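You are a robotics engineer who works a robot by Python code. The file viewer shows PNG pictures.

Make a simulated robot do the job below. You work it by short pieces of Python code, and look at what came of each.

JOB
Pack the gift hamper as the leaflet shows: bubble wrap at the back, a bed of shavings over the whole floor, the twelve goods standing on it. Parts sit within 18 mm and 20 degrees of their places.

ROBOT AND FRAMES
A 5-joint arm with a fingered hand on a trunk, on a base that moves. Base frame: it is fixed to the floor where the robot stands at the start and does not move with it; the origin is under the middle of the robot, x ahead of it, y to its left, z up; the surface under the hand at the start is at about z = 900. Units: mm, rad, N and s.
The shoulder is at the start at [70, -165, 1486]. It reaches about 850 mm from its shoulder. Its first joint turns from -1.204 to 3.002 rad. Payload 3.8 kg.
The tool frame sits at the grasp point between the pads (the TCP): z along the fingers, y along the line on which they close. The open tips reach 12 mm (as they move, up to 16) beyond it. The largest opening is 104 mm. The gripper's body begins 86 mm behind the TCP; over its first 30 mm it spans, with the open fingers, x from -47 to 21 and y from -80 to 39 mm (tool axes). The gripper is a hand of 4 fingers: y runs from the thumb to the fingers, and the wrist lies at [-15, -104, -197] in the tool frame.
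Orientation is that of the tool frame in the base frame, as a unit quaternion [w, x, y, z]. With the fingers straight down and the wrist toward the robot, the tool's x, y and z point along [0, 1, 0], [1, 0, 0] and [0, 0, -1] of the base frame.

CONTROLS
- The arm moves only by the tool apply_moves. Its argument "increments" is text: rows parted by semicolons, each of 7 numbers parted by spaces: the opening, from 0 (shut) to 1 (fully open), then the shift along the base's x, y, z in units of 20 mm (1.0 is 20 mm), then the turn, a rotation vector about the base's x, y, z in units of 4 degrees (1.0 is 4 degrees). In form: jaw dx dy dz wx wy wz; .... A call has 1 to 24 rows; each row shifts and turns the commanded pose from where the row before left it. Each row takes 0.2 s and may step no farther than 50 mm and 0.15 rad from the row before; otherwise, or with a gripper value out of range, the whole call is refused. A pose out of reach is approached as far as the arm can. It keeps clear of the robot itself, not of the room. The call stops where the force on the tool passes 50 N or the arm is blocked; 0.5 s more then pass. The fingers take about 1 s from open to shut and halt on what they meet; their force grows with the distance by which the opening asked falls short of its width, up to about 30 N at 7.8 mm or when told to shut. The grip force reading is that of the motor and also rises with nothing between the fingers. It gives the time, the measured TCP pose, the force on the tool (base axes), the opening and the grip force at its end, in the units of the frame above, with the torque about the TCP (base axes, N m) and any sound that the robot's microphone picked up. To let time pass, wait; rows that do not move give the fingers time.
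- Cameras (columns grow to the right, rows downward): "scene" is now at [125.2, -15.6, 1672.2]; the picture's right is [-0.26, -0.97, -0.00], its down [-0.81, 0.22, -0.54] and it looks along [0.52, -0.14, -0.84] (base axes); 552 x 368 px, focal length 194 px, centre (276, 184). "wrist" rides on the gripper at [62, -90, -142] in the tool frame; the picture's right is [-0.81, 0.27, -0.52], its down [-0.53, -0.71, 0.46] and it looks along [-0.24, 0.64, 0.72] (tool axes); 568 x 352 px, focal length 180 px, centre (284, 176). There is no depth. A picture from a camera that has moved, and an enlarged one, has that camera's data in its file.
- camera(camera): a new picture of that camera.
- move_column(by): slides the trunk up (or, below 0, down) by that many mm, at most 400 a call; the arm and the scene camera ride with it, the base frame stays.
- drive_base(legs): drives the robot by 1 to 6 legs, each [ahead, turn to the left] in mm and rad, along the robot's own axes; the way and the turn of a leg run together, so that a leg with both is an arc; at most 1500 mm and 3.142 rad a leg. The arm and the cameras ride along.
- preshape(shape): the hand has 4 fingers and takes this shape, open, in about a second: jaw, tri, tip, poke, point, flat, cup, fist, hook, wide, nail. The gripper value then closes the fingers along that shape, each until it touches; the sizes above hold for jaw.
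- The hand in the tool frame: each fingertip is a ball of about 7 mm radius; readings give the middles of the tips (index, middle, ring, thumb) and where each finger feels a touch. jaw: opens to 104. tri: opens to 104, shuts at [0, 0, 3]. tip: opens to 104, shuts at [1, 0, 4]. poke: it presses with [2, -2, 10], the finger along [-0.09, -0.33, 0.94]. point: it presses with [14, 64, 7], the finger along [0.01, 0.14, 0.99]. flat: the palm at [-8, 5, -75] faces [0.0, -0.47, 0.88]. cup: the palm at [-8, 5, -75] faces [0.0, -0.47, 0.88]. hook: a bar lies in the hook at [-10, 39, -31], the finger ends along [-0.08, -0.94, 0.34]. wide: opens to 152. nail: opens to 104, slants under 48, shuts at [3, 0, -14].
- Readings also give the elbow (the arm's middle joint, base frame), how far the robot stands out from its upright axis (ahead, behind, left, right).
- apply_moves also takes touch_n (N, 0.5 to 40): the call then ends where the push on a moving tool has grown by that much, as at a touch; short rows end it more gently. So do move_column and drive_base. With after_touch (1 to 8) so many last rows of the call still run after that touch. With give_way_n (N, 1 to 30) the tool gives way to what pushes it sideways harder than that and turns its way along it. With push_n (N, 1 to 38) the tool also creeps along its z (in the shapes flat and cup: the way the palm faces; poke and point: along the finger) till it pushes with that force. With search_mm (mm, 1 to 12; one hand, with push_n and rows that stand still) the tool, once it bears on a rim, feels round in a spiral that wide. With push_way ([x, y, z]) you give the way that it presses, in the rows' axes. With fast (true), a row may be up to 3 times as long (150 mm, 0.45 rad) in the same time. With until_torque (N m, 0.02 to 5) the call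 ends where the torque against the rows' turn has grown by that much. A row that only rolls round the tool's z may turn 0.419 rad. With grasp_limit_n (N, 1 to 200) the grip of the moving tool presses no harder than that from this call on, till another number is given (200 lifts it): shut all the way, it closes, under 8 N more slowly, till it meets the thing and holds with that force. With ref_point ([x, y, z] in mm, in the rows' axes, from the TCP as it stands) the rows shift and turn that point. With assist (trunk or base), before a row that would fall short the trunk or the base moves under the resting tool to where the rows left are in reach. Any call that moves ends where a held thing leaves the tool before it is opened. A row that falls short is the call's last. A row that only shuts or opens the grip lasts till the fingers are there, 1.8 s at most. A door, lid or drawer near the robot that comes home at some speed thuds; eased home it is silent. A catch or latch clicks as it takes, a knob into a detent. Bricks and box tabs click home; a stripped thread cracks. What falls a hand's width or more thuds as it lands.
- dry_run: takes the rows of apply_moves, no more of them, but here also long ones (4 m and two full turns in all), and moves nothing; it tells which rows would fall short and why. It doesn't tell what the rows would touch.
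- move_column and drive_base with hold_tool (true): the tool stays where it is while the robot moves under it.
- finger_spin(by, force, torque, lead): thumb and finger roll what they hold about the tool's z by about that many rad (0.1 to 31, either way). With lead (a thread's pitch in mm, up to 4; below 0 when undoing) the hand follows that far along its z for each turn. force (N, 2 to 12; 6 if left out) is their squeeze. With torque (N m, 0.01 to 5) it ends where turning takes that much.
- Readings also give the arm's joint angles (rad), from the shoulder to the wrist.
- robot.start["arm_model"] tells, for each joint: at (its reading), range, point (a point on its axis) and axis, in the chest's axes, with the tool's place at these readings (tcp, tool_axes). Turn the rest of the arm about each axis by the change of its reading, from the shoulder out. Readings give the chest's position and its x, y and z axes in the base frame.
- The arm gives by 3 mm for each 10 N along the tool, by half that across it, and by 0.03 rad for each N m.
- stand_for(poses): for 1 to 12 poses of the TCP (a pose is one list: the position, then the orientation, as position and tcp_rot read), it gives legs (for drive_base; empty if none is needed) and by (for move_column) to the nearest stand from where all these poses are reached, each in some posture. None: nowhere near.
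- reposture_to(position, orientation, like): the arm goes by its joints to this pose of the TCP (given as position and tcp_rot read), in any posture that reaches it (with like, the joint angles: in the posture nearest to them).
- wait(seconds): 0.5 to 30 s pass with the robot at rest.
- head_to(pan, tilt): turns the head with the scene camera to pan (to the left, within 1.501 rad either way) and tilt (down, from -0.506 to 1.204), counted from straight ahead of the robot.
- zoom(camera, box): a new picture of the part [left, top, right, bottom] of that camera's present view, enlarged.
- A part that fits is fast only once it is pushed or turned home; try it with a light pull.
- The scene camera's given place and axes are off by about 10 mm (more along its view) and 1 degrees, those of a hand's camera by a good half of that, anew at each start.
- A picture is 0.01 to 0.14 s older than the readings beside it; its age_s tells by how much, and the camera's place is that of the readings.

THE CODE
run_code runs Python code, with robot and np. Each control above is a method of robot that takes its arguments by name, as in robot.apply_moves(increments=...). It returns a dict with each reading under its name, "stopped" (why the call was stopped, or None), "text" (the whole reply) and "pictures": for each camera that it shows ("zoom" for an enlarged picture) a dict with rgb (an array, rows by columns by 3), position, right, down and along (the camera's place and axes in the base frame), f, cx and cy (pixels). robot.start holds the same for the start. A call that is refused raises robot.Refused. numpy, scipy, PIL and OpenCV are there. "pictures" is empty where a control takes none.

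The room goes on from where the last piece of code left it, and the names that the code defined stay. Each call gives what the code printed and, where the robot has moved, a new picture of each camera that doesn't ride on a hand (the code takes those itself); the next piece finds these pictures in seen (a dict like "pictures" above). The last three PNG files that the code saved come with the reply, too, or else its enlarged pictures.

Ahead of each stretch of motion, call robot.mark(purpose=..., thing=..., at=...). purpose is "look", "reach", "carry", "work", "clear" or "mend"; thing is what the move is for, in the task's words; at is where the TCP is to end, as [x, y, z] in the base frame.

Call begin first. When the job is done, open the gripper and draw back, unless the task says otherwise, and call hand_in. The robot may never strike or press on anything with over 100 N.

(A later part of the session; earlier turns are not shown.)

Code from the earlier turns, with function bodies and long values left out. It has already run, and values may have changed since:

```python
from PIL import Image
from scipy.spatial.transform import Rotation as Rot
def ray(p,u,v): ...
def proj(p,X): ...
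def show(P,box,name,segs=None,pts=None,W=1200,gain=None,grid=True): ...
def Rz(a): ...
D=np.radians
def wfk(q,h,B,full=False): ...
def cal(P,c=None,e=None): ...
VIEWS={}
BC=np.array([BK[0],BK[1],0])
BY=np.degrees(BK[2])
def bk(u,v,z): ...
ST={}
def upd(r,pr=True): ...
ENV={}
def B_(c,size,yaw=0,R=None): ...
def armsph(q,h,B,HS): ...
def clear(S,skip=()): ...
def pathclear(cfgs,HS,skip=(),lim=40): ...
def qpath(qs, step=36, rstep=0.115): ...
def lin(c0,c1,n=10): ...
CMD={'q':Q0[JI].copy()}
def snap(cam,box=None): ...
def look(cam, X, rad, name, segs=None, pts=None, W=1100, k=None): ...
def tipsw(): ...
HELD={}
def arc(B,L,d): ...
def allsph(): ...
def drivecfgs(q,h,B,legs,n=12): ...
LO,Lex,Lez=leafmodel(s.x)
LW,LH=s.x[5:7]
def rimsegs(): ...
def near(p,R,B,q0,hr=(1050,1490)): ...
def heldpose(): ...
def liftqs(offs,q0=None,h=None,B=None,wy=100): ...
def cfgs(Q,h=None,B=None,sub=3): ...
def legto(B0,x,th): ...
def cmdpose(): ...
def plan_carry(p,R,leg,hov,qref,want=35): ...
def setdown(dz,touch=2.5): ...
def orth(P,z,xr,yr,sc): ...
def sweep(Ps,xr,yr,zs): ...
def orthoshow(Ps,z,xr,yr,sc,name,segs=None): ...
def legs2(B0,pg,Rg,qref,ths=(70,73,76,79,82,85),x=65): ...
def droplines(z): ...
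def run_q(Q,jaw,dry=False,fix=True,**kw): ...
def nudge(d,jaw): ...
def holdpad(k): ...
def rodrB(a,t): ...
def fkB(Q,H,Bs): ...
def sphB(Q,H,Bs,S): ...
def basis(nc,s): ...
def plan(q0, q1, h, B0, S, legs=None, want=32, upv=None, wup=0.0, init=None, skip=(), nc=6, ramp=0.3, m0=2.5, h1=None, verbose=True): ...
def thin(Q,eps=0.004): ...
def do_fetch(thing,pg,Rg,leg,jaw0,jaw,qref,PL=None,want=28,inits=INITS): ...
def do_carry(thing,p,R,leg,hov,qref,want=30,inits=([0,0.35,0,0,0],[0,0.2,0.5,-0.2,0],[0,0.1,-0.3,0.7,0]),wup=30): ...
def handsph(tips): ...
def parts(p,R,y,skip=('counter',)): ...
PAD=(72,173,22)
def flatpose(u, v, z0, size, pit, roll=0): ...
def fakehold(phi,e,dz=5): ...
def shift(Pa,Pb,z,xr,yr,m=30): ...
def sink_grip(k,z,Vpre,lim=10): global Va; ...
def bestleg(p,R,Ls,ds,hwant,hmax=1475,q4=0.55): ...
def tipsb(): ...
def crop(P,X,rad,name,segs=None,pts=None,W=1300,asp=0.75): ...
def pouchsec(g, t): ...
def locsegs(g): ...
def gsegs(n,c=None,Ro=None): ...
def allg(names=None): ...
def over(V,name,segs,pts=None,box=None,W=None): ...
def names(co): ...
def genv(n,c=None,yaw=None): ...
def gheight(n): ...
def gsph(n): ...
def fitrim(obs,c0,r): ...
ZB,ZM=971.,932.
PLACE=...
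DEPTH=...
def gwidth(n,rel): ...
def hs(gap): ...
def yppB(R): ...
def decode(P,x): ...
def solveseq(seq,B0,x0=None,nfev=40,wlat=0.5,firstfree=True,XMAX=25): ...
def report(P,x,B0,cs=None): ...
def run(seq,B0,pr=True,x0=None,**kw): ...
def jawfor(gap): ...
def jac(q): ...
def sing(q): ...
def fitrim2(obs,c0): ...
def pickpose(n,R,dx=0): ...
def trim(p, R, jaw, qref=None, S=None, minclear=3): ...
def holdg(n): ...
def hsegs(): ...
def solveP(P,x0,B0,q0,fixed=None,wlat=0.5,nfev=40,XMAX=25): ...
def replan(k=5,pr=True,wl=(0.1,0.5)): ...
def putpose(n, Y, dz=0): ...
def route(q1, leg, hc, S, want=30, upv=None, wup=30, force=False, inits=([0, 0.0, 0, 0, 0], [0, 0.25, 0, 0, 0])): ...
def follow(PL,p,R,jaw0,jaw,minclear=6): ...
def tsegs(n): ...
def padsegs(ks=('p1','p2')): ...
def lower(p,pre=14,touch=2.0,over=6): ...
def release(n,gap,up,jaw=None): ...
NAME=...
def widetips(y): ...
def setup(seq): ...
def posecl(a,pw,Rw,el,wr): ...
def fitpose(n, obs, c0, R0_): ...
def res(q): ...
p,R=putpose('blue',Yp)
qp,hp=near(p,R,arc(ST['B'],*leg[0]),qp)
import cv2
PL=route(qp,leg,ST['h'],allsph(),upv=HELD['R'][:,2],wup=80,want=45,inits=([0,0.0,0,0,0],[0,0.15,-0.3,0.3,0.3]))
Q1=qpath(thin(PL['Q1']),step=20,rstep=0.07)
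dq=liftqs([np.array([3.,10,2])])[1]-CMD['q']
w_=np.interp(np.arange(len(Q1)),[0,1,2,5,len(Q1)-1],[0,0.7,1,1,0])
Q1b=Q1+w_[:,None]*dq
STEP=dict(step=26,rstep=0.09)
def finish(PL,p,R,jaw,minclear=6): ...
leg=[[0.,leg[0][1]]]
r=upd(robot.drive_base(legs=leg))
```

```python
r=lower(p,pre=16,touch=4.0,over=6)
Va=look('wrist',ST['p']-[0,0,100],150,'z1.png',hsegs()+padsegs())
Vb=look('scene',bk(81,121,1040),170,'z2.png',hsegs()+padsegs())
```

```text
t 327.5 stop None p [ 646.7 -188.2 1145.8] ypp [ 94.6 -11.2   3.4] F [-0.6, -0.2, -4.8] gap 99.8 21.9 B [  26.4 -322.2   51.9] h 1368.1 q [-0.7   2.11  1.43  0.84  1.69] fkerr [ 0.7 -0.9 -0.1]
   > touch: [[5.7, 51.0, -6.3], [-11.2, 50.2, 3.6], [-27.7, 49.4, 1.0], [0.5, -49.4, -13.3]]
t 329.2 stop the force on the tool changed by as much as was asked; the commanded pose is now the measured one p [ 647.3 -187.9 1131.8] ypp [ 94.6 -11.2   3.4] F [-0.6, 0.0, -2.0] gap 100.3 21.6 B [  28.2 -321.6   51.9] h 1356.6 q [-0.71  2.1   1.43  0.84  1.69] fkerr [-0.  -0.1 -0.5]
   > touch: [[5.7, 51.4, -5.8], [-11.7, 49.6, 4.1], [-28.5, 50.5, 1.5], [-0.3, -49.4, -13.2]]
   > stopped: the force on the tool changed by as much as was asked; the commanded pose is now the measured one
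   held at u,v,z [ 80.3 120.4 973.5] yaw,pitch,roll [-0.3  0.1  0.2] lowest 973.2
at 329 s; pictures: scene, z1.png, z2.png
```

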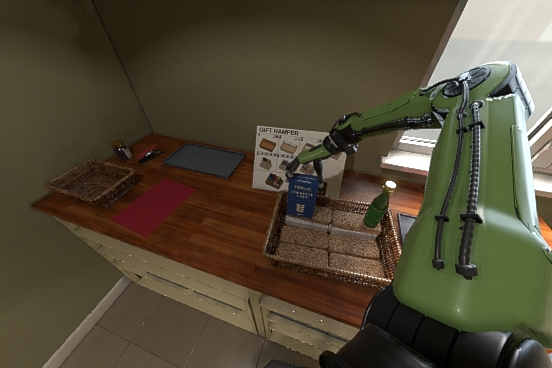

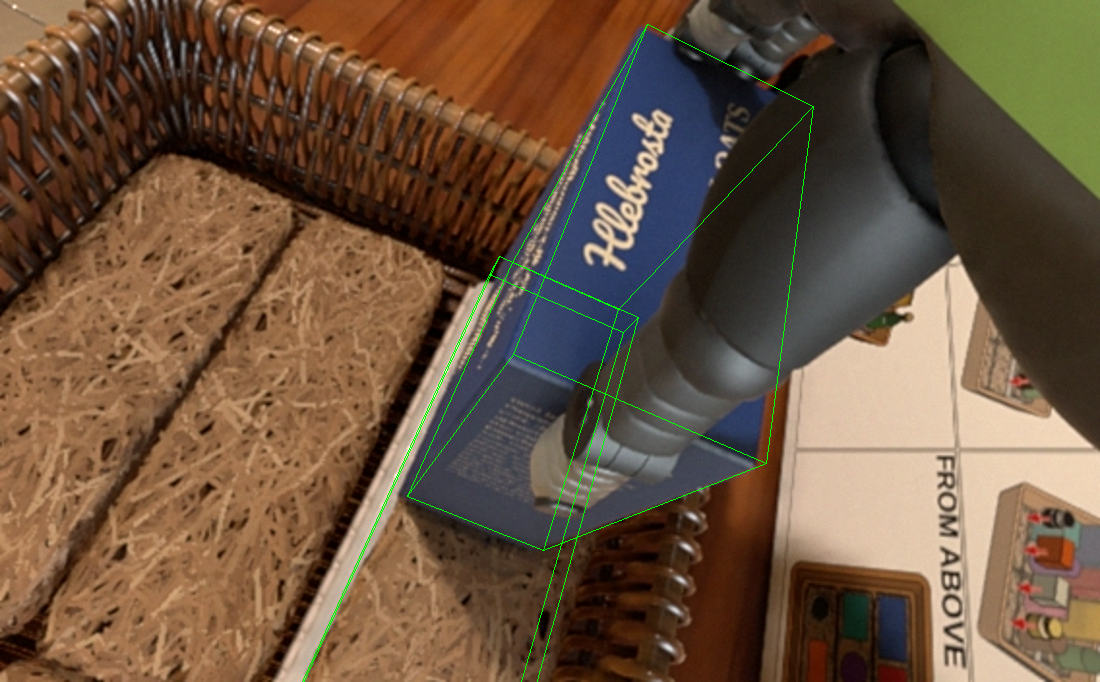

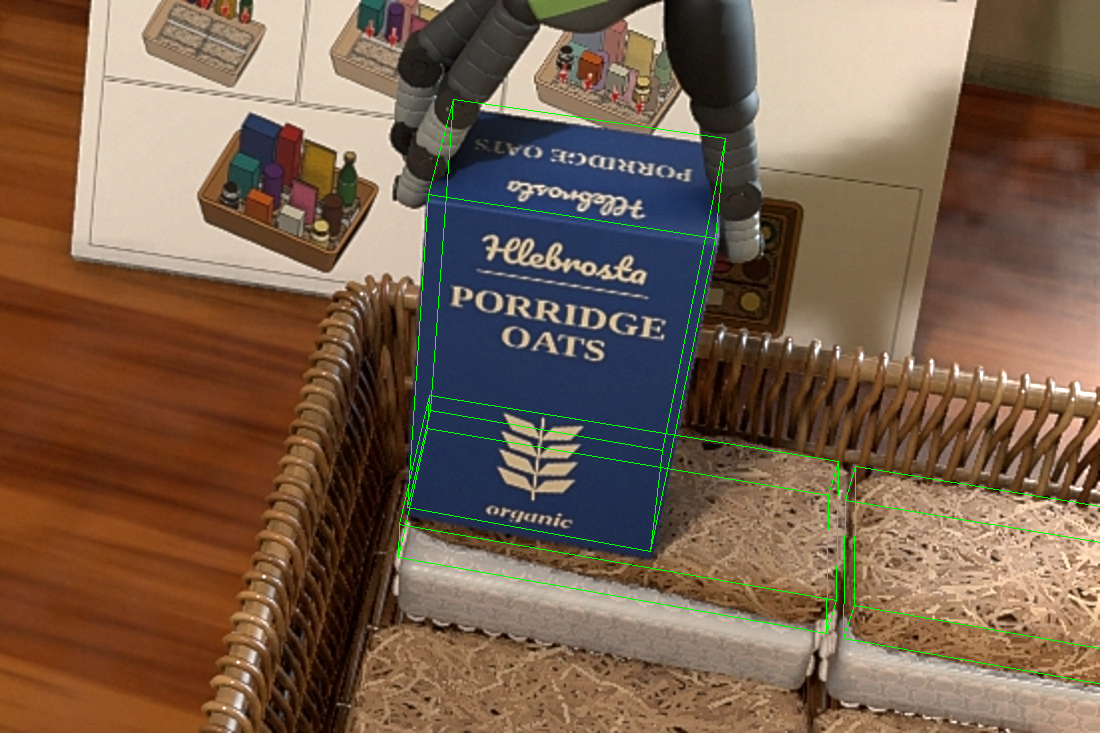

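```python
HELD['c']=HELD['c']+ST['R'].T@[-1.5,0,-2]
r=release('blue',0,80,jaw=0.79)
Vb=look('scene',bk(81,90,1020),170,'z2.png',gsegs('blue'))
Va=look('wrist',bk(70,40,970),120,'z1.png',gsegs('blue')+padsegs())
leg,qg,Rg,Yg=replan(6); print(leg)
```

```text
t 330.6 stop None p [ 646.9 -187.4 1131.7] ypp [ 94.6 -11.    3.4] F [-0.1, 0.3, 0.2] gap 118.8 0.1 B [  27.  -321.8   51.9] h 1356.0 q [-0.71  2.1   1.43  0.83  1.69] fkerr [-0.3  0.2  0.4]
   > mean force: [-0.25, 0.03, -0.57]
   > joints allow a turn about the tool's z of: [0.0, 0.0]
   tips [[5.8, 66.7, -2.1], [-10.5, 67.3, -0.2], [-27.8, 68.2, -4.0], [-0.1, -66.8, -3.3]]
red    pick ypp   -4  -36    1 B     3  -345   34 h 1276 L  -34 lat   -0 q [-0.69  1.69  0.57  0.97  2.57] pink 43 32 own 6 2.5
red    put  ypp    5  -36    1 B   -27  -371   47 h 1418 L  -39 lat   -0 q [-0.72  1.93  1.79 -0.3   2.86] blue 0 27 own 6 3.9
yellow pick ypp  110  -21    2 B    26  -341   12 h 1236 L   61 lat   -0 q [-1.04  2.42  0.81  1.88  1.05] brown 44 100 own 14 7.1
yellow put  ypp    5  -21    2 B    25  -340   29 h 1427 L   -1 lat    1 q [-0.82  2.33  1.94 -0.38  2.89] bottle 23 31 own 14 8.1
brown  pick ypp    8   -3    0 B   -33  -370   24 h 1336 L  -65 lat    0 q [-0.99  1.94  1.13  0.29  2.2 ] teal 26 21 own 7 1.1
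brown  put  ypp   68   -3    0 B   -77  -400   46 h 1407 L  -53 lat    0 q [-0.9   1.81  1.39  0.45  1.54] bottle 55 14 own 7 0.7
[[-33.83398161310184, -0.3058217630477822]]
at 331 s; pictures: scene, z2.png, z1.png
```

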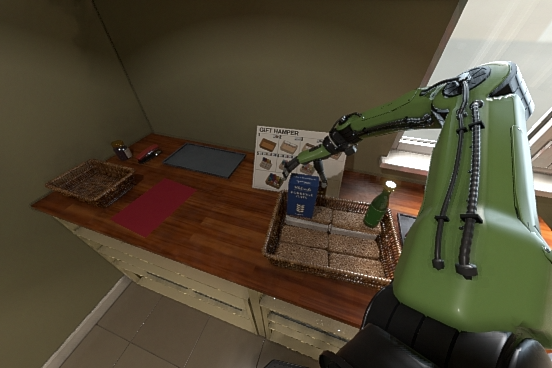

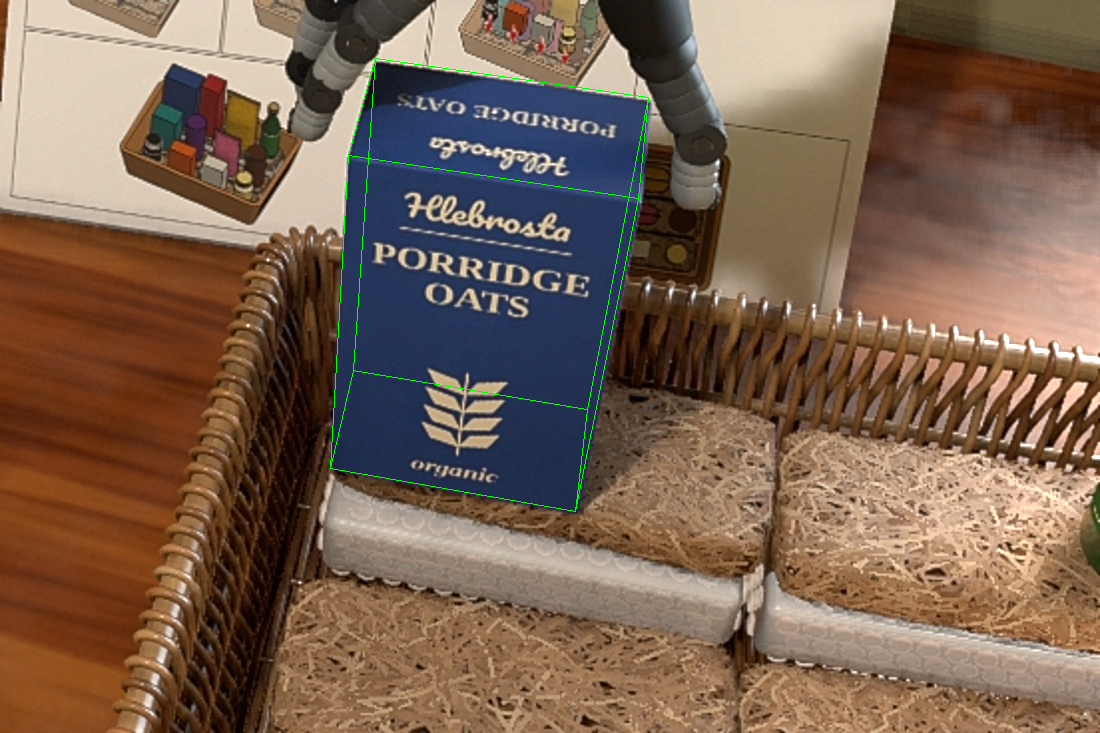

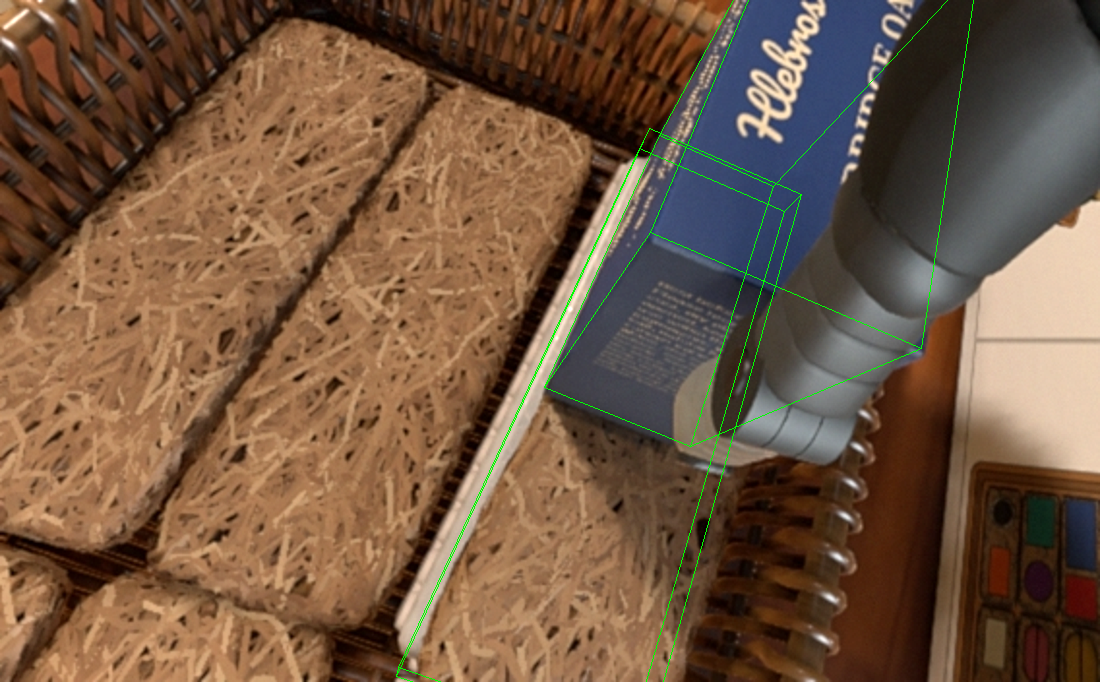

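```python
def tob(X): return (Rz(-D(BY))@(np.array(X)-np.r_[BC[:2],0])).round(1)
Va=look('wrist',bk(80,20,965),85,'z1.png',W=1300)
Vb=look('scene',bk(80,60,965),105,'z2.png',W=1300)
def gridsegs(us,vs,z): return [[bk(u,vs[0],z),bk(u,vs[-1],z)] for u in us]+[[bk(us[0],v,z),bk(us[-1],v,z)] for v in vs]
orthoshow([Va],960,(600,730),(-380,-200),5,'z3.png',gridsegs([40,50,60,110,120,130],[-20,0,20,40,60,80],960))
```

```text
at 331 s; pictures: z1.png, z2.png, z3.png
```

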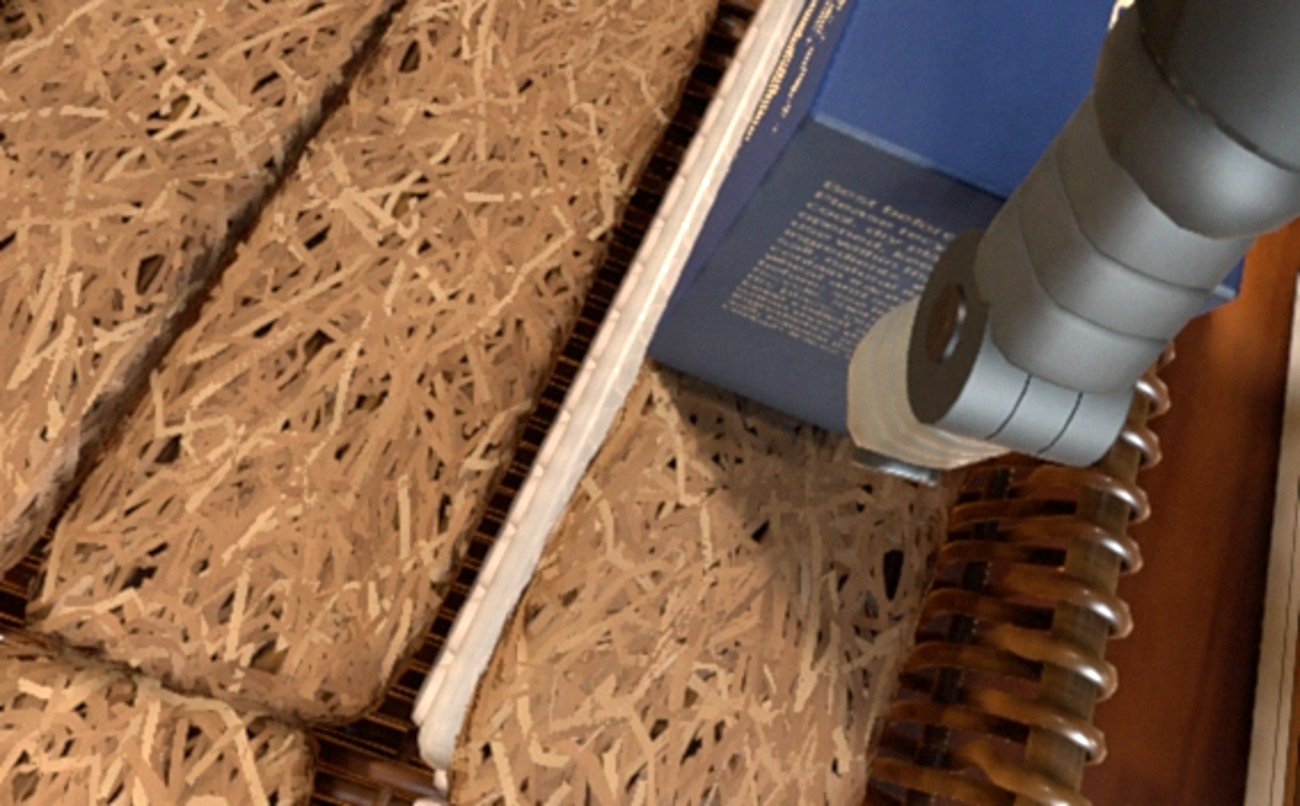

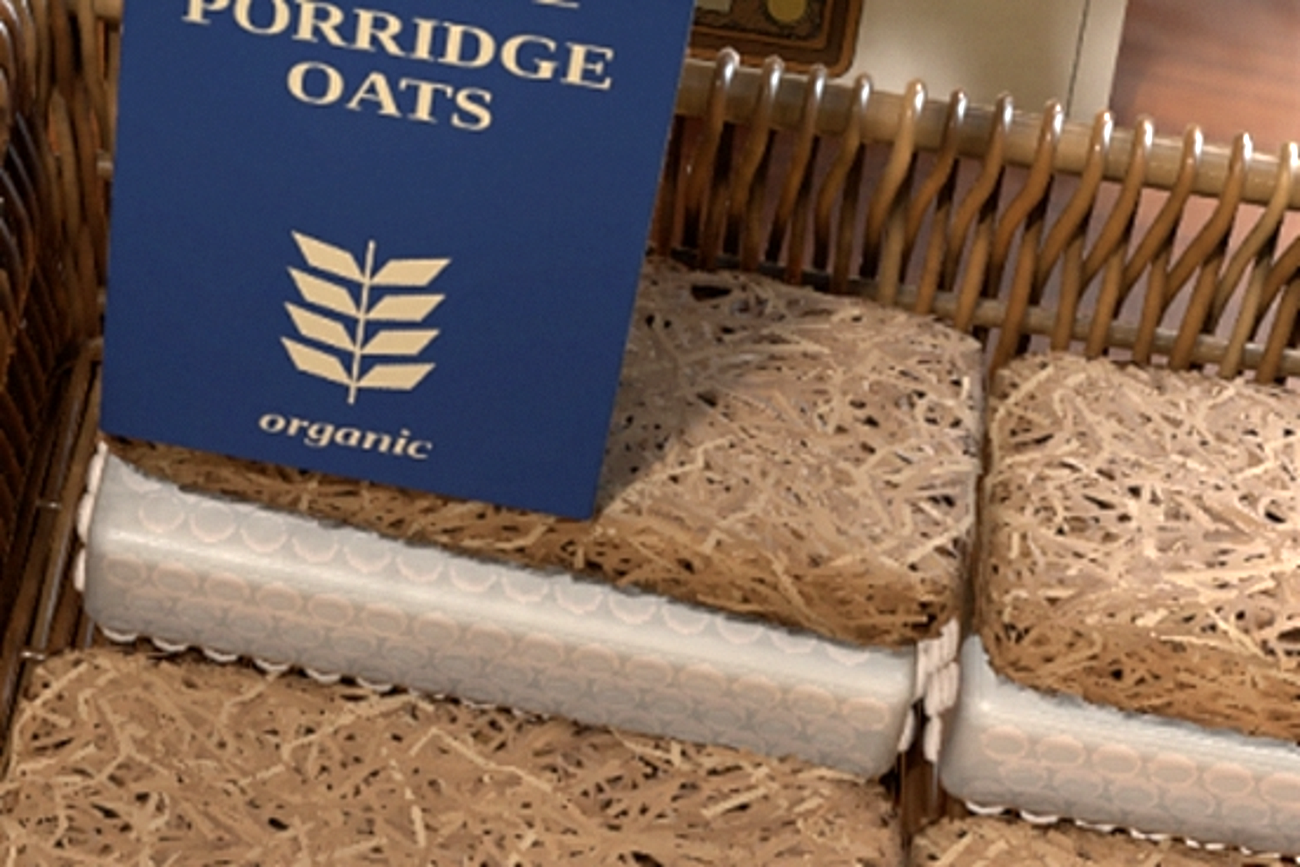

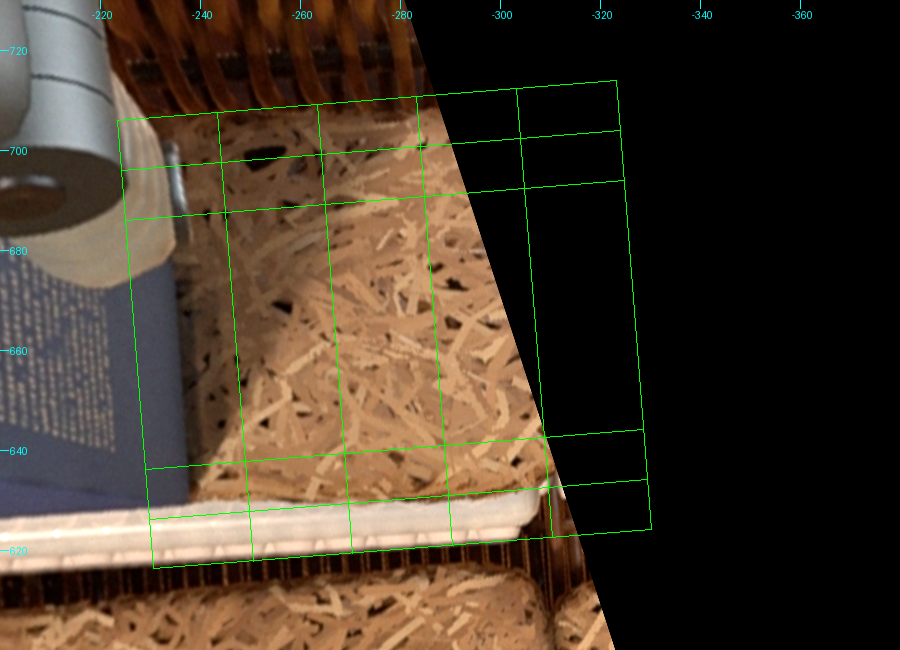

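```python
Wf=snap('wrist'); show(Wf,[0,0,568,352],'z1.png',W=1300,segs=rimsegs())
Vb=look('scene',bk(0,0,970),260,'z2.png',rimsegs(),W=1400)
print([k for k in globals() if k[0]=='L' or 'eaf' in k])
```

```text
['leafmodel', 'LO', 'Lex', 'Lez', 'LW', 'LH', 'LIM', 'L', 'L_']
at 331 s; pictures: z1.png, z2.png
```

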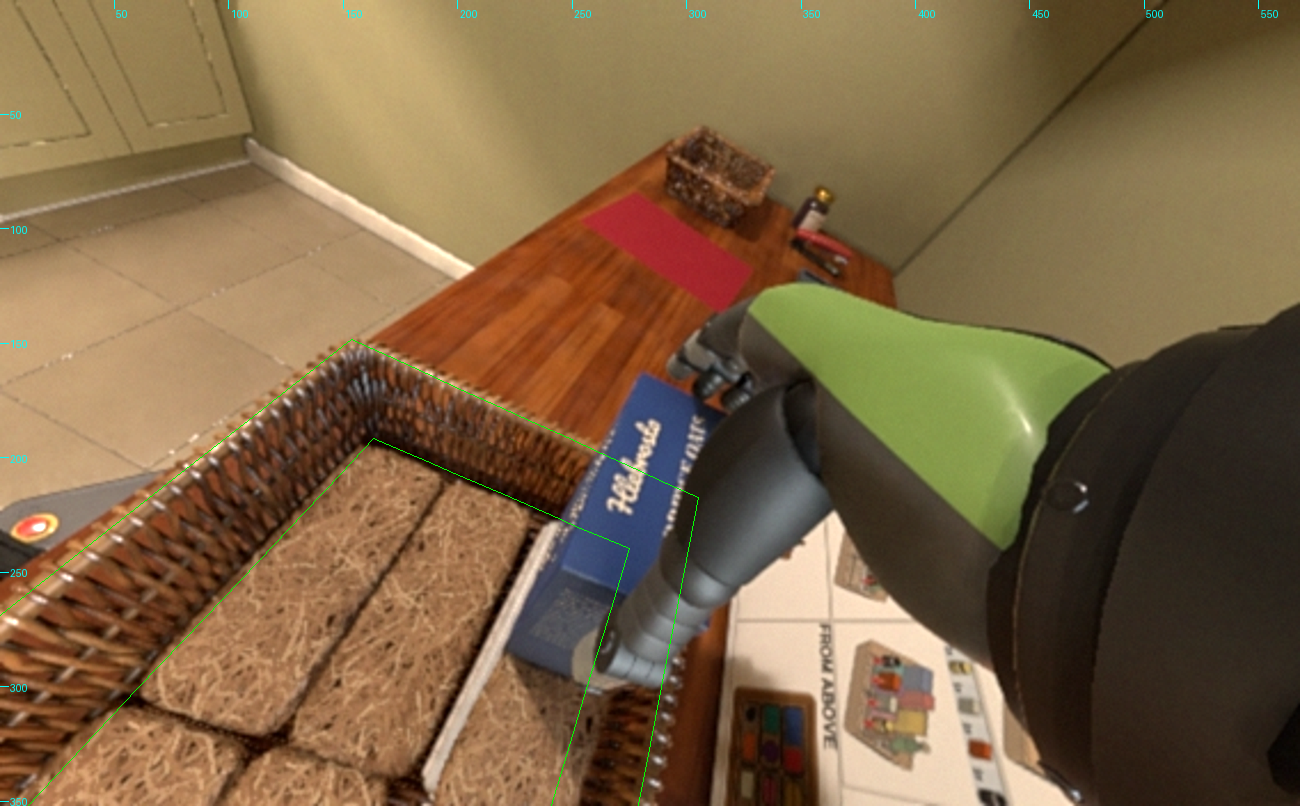

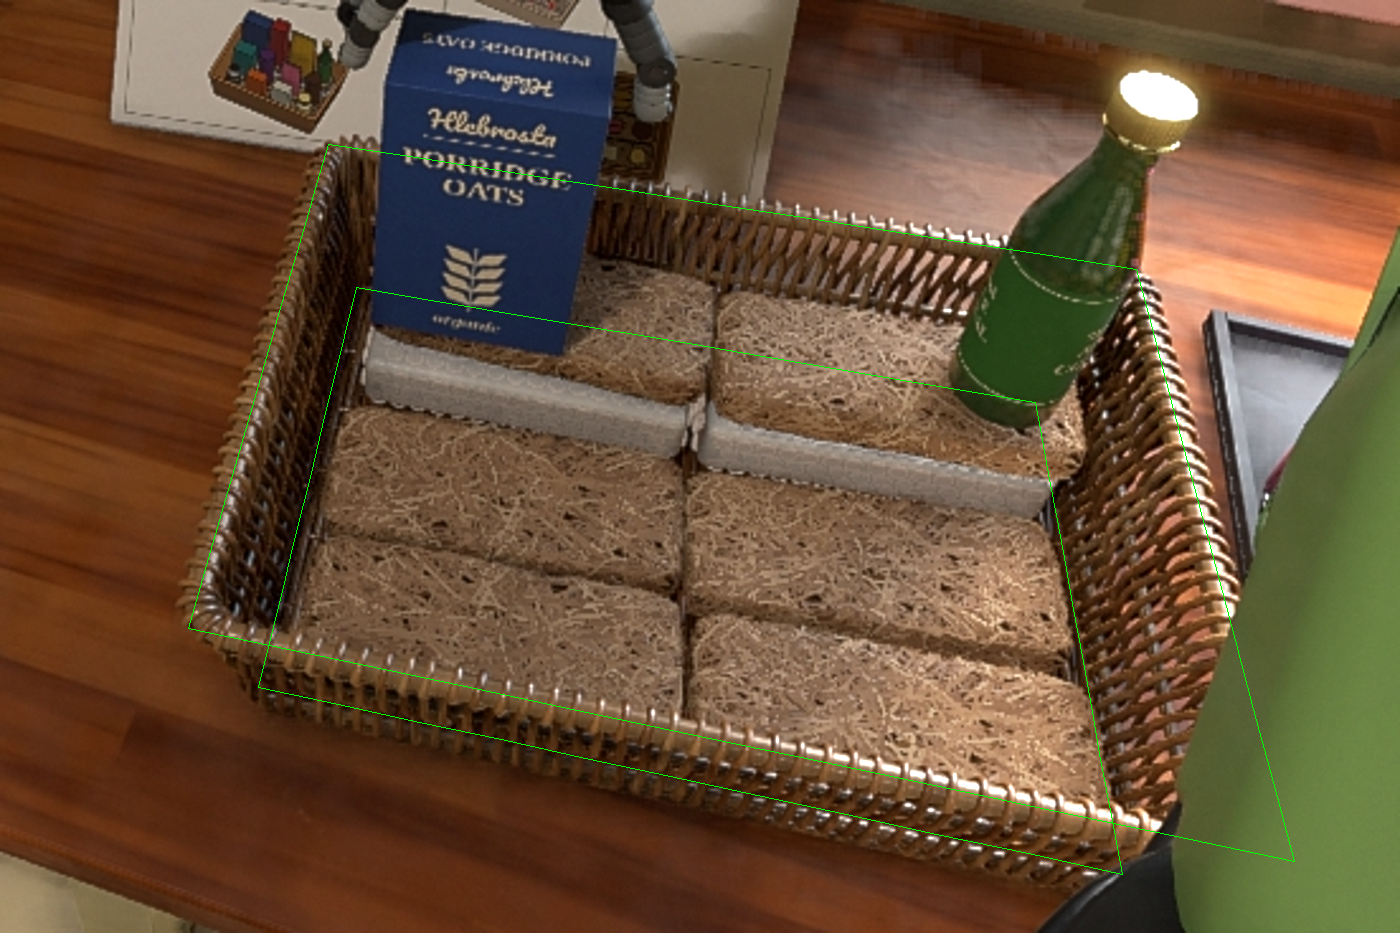

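```python
print(LO,Lex,Lez,LW,LH)
Pz=snap('wrist',[300,290,400,352]); Vz=show(Pz,[0,0,568,352],'z1.png',W=1136,grid=False)
def lplane(P,uv):
    o,d=ray(P,*uv); n=np.cross(Lex,Lez); X=o+d*((LO-o)@n)/(d@n); return np.array([(X-LO)@Lex,(X-LO)@Lez])
c_=lplane(Wf,(338,335)); print(c_)
def lrect(P,c,hw,hh,sc):
    a,b=np.meshgrid(np.arange(-hw*sc,hw*sc)/sc+c[0],c[1]-np.arange(-hh*sc,hh*sc)/sc)
    X=LO+a[...,None]*Lex+b[...,None]*Lez; U=proj(P,X.reshape(-1,3)).reshape(*a.shape,2).astype(np.float32)
    im=cv2.remap(P['rgb'],U[...,0]-0.5,U[...,1]-0.5,cv2.INTER_CUBIC).astype(float)
    return np.clip(255*(im/np.percentile(im,99))**0.6,0,255).astype(np.uint8)
Image.fromarray(lrect(Pz,c_,85,60,8)).save('z2.png'); Image.fromarray(lrect(cal(VIEWS['MW3']),c_,85,60,8)).save('z3.png')
```

```text
[789.52  79.95 902.  ] [ 0.08 -1.    0.  ] [0.5  0.04 0.87] 420.8532950248162 301.3060512475035
[308.62  49.21]
at 331 s; pictures: z1.png, z2.png, z3.png
```

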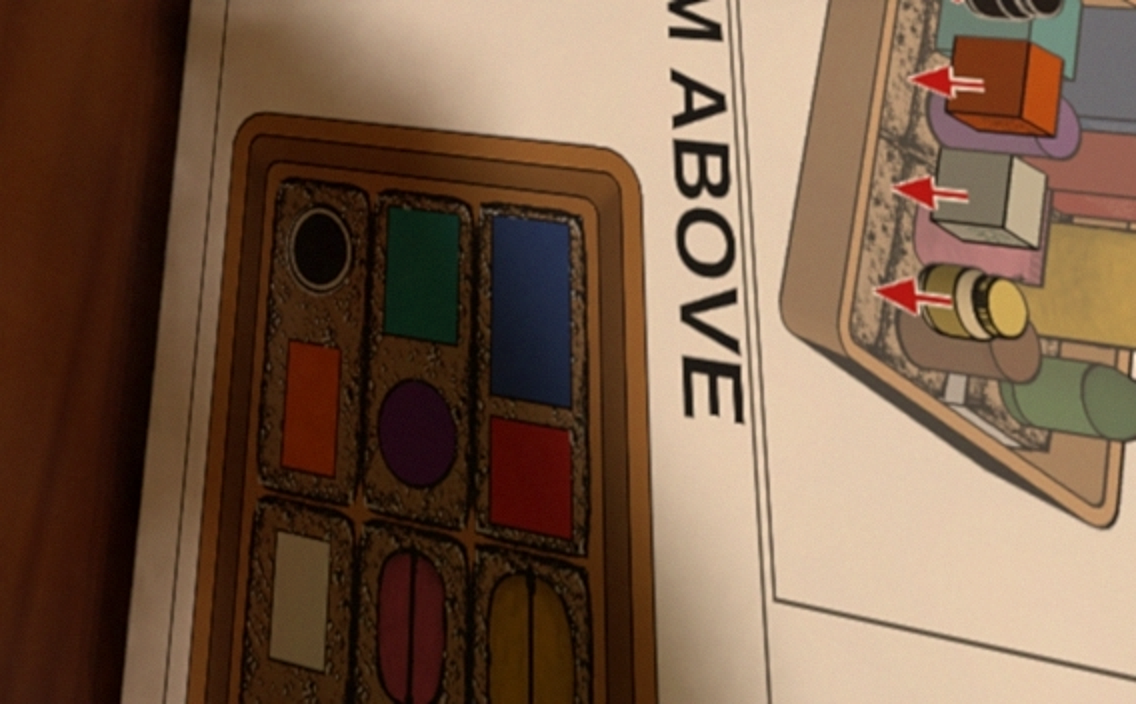

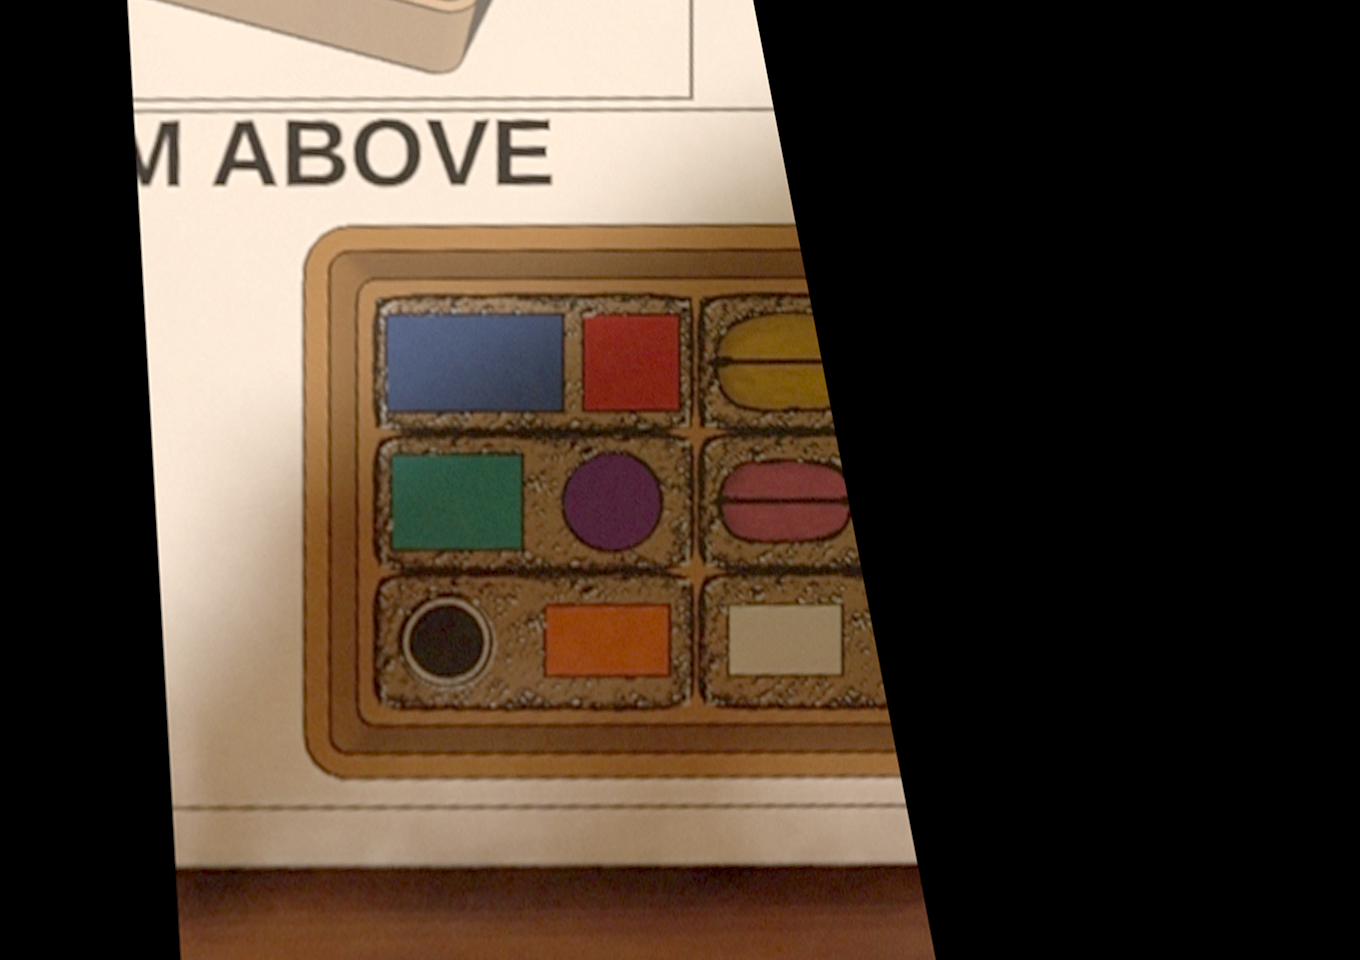

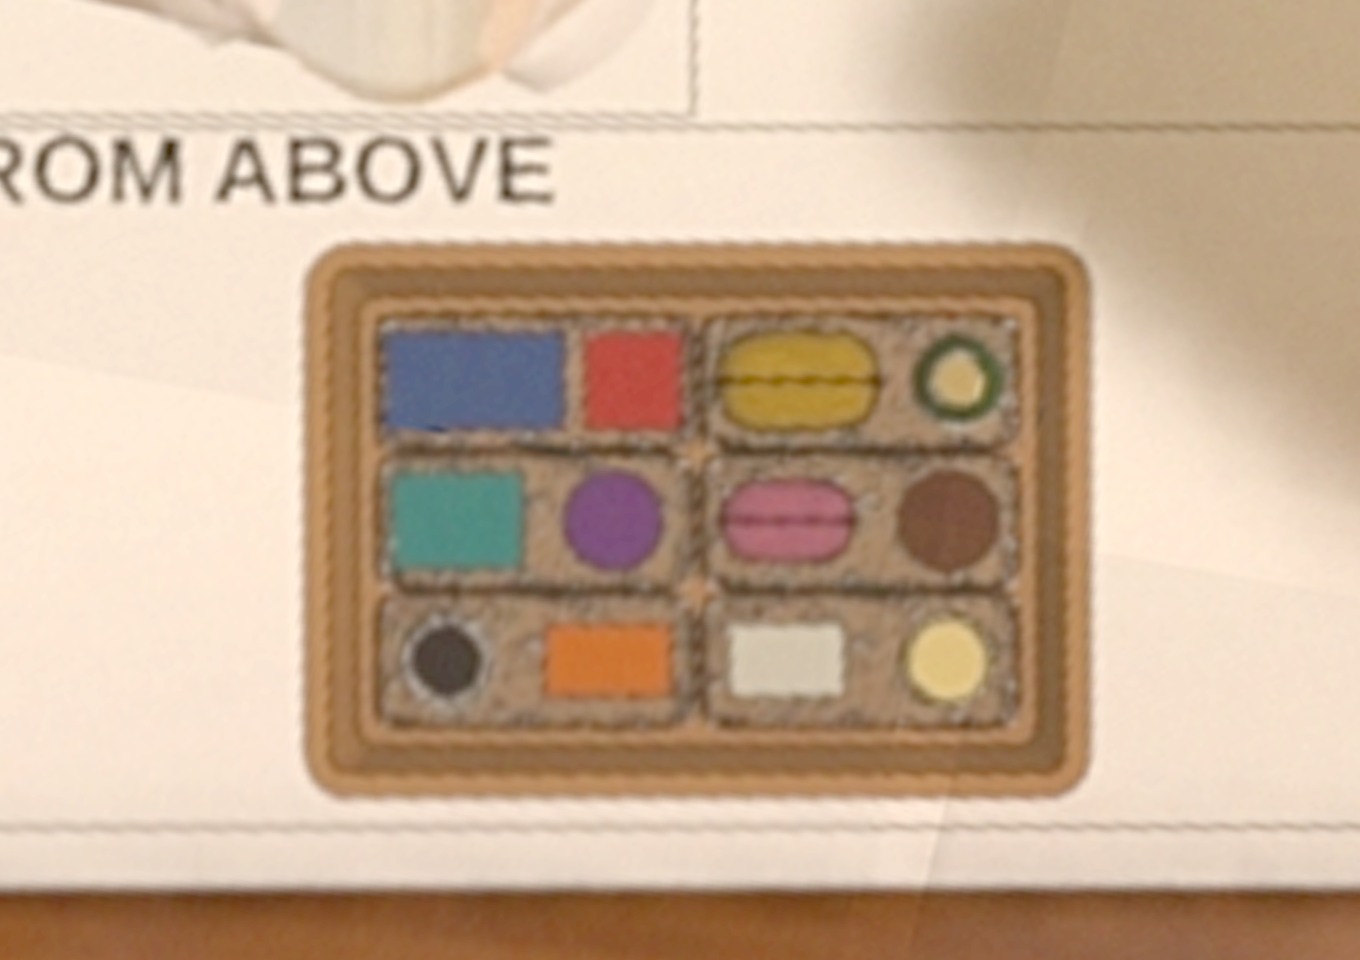

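```python
ENV['p2']=[B_(bk(90,86,960),PAD,BY-2)]
PLACE.update(red=(81,32.5,ZB),yellow=(80,-57,ZB),brown=(-4,-139,ZM),pink=(-4,-50,ZM),purple=(-4,46,ZM),teal=(-5,133,ZM),yjar=(-82,-138,ZM),white=(-82,-49,ZM),orange=(-82,49,ZM),black=(-82,138.5,ZM))
DEPTH['red']=18
leg,qg,Rg,Yg=replan(5,pr=True)
pg=pickpose('red',Rg); qg,hg=near(pg,Rg,arc(ST['B'],*leg[0]),qg); print(leg,pg,qg,hg)
print('up',pathclear(lin((CMD['q'],ST['h'],ST['B']),(CMD['q'],1485,ST['B'])),allsph(),lim=20))
for hc in (1440,1485):
    PL=route(qg,leg,hc,hs(104),want=35)
```

```text
red    pick ypp   -4  -36    1 B     1  -347   35 h 1277 L  -37 lat   -0 q [-0.69  1.68  0.56  0.98  2.57] pink 43 33 own 7 2.5
red    put  ypp    5  -36    1 B   -29  -373   47 h 1418 L  -39 lat   -0 q [-0.72  1.93  1.79 -0.3   2.86] blue 0 29 own 7 3.9
yellow pick ypp  110  -21    2 B    26  -342   12 h 1235 L   63 lat   -0 q [-1.03  2.42  0.81  1.88  1.05] brown 44 100 own 14 6.9
yellow put  ypp    5  -21    3 B    25  -342   29 h 1427 L   -1 lat    1 q [-0.82  2.33  1.94 -0.39  2.89] bottle 23 30 own 14 8.0
brown  pick ypp    5   -3   -0 B     9  -349   19 h 1351 L  -18 lat    0 q [-0.97  1.94  1.25  0.2   2.18] teal 26 19 own 7 1.0
[[-36.82422097370667, -0.2955941710822718]] [ 743.66 -719.87 1080.49] [-0.69  1.68  0.56  0.98  2.57] 1275.2245799684044
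up {'blue': (6.9, 'sph32', '0/10')}
   drive as it stands {'bottle': (46.3, 'sph44', '18/20')}
   plan cost 3015 viol 0.0 qc None of 34 {} tilt None zmax 1246.0
   plan cost 3015 viol 0.0 qc None of 34 {} tilt None zmax 1246.0
   drive as it stands {}
   plan cost 3015 viol 0.0 qc None of 34 {} tilt None zmax 1291.0
   plan cost 3015 viol 0.0 qc None of 34 {} tilt None zmax 1291.0
at 331 s; pictures: none, as the robot has not moved
```

```python
PL=route(qg,leg,1440,hs(104),want=35,inits=([0,0,0,0,0],))
r=upd(robot.move_column(by=float(1440-ST['h']))); assert not r['stopped']
robot.mark(purpose='reach',thing=NAME['red'],at=pg.round().tolist())
r=upd(robot.preshape(shape='tri'))
h2=follow(PL,pg,Rg,None,jawfor(72))
print(pathclear(lin((CMD['q'],ST['h'],ST['B']),(CMD['q'],h2,ST['B'])),handsph(ST['fingertips']),lim=30))
Va=look('wrist',[744,-718,1096],130,'z1.png',allg(['red','pink','black','brown']),tipsw())
Vb=look('scene',[744,-718,1130],190,'z2.png',allg(['red','pink','black','brown']),tipsw())
```

```text
drive as it stands {'bottle': (46.3, 'sph44', '18/20')}
   plan cost 3015 viol 0.0 qc None of 34 {} tilt None zmax 1246.0
t 332.1 stop None p [ 646.9 -188.2 1215. ] ypp [ 94.7 -11.1   3.5] F [0.5, -0.2, 0.1] gap 118.7 0.1 B [  26.7 -322.6   51.9] h 1439.1 q [-0.7   2.1   1.43  0.83  1.69] fkerr [ 0.4  0.2 -0.6]
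t 333.0 stop None p [ 645.6 -187.8 1214.9] ypp [ 94.7 -11.    3.5] F [-0.3, 0.1, 0.0] gap 103.1 0.1 B [  26.2 -322.6   51.9] h 1439.1 q [-0.7   2.1   1.43  0.83  1.69] fkerr [-0.3  0.5 -0.7]
t 334.9 stop None p [ 631.2 -402.5 1216.5] ypp [ 77.7 -11.2   3.5] F [0.3, -0.7, -0.4] gap 103.1 0.0 B [   0.2 -347.7   34.7] h 1438.9 q [-0.7   2.1   1.43  0.83  1.69] fkerr [-0.4 -0.3  1.2]
   q2 [-0.69  1.69  0.56  0.98  2.58] h 1274.3186871538378
   arm path 15 {}
t 338.0 stop None p [ 743.9 -721.2 1245.4] ypp [ -4.3 -36.2   1.7] F [-0.2, -0.1, -0.9] gap 72.6 0.1 B [  -1.5 -347.4   34.7] h 1441.0 q [-0.69  1.68  0.56  0.97  2.57] fkerr [ 2.2  0.7 -0.1]
   > joints allow a turn about the tool's z of: [0.0, 0.0]
   off [  0.2  -1.3 164.9] turn [ 0.1 -0.3 -0.5]
{'red': (6.7, 'sph26', '10/10')}
at 338 s; pictures: scene, z1.png, z2.png
```

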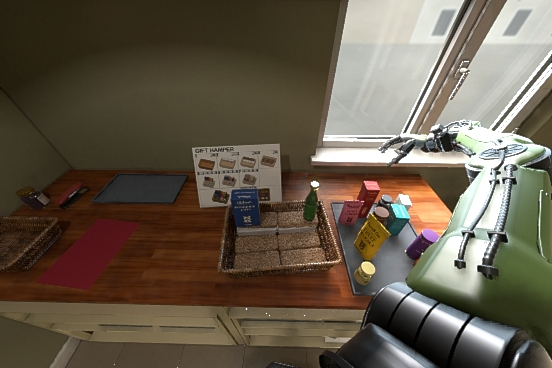

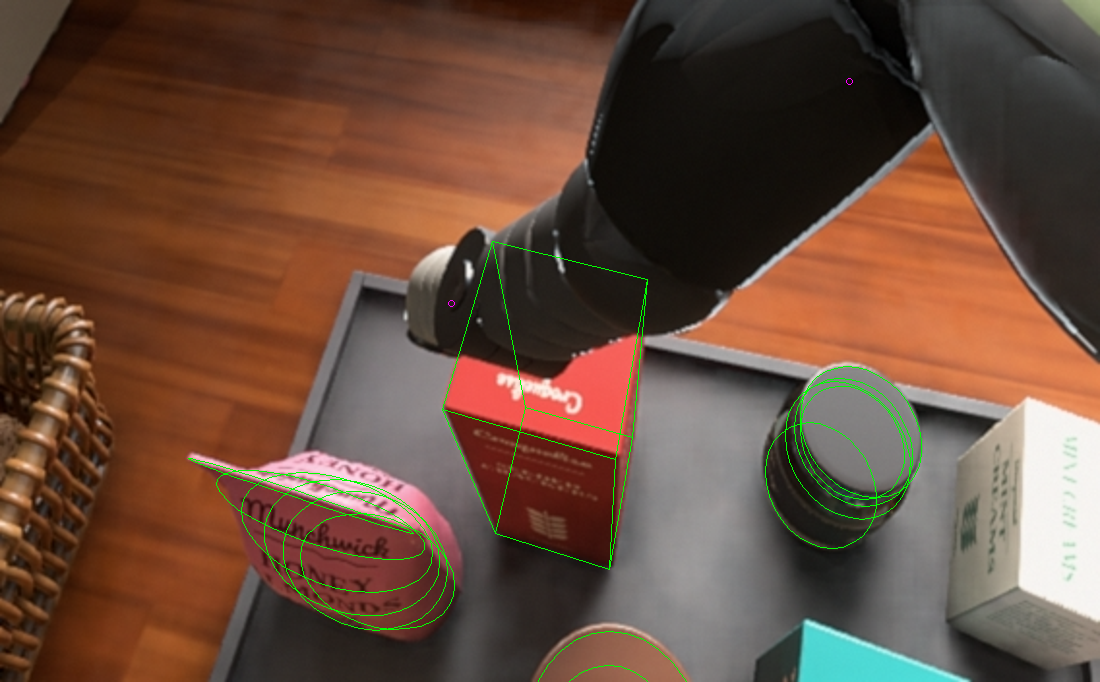

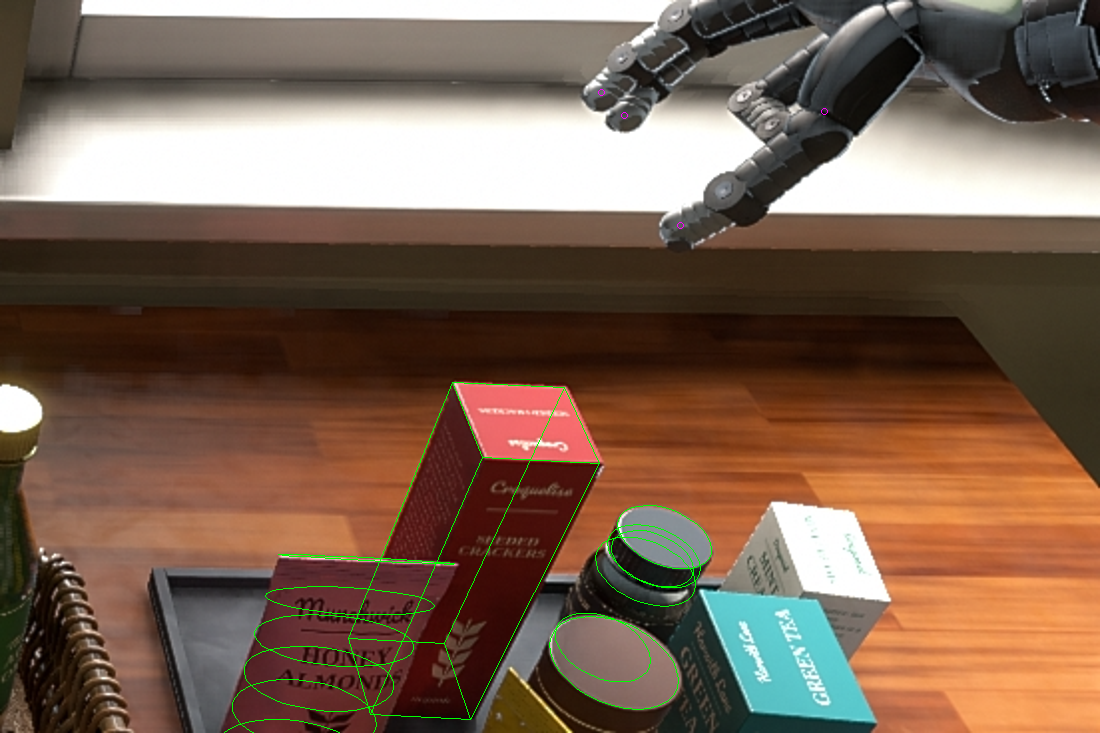

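```python
S=handsph(ST['fingertips']); X=ST['p']+S[:,:3]@ST['R'].T
Vb=look('scene',ST['p']+[0,-20,25],90,'z2.png',[X[0:10],X[10:20],X[20:30],X[30:43]],tipsw())
print(ST['fingertips'])
```

```text
[[8.7, 42.9, 3.8], [-8.9, 42.9, 4.7], [-25.4, -6.3, -55.0], [0.2, -43.6, 3.1]]
at 338 s; pictures: z2.png
```

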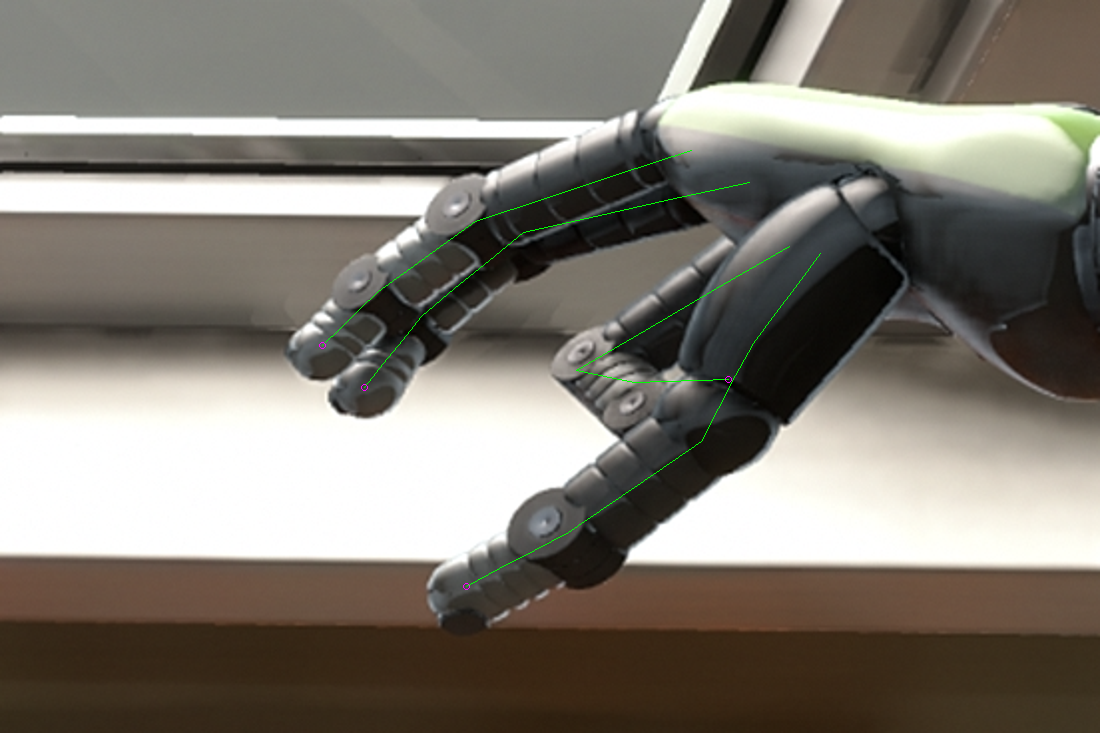

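```python
def sinkto(n,pg,guard=30,names=None):
    global Va,Vb
    if ST['p'][2]-pg[2]>guard+15:
        r=upd(robot.move_column(by=float(pg[2]+guard-ST['p'][2]))); assert 'touch' not in r and not r['stopped']
    r=upd(robot.move_column(by=float(pg[2]-ST['p'][2]),touch_n=2.5)); print('   off',(ST['p']-pg).round(1))
    if r['stopped']: CMD['q']=ST['q'].copy()
    sg=allg(names or [n])
    Va=look('wrist',ST['p'],85,'z1.png',sg,tipsw()); Vb=look('scene',ST['p']-[0,0,40],130,'z2.png',sg,tipsw()); return r
r=sinkto('red',pg)
```

```text
t 340.1 stop None p [ 744.3 -721.8 1110.6] ypp [ -4.1 -36.    1.6] F [-0.7, -0.9, 0.2] gap 72.6 0.0 B [  -0.7 -346.9   34.7] h 1303.4 q [-0.69  1.69  0.56  0.98  2.57] fkerr [ 1.8 -1.3 -0.4]
t 342.6 stop None p [ 743.9 -721.  1079.7] ypp [ -4.  -36.    1.8] F [-0.3, -0.2, -0.1] gap 72.6 0.1 B [  -0.7 -346.8   34.7] h 1276.6 q [-0.69  1.68  0.57  0.97  2.57] fkerr [ 1.5  0.1 -0.4]
   off [ 0.2 -1.1 -0.8]
at 343 s; pictures: scene, z1.png, z2.png
```

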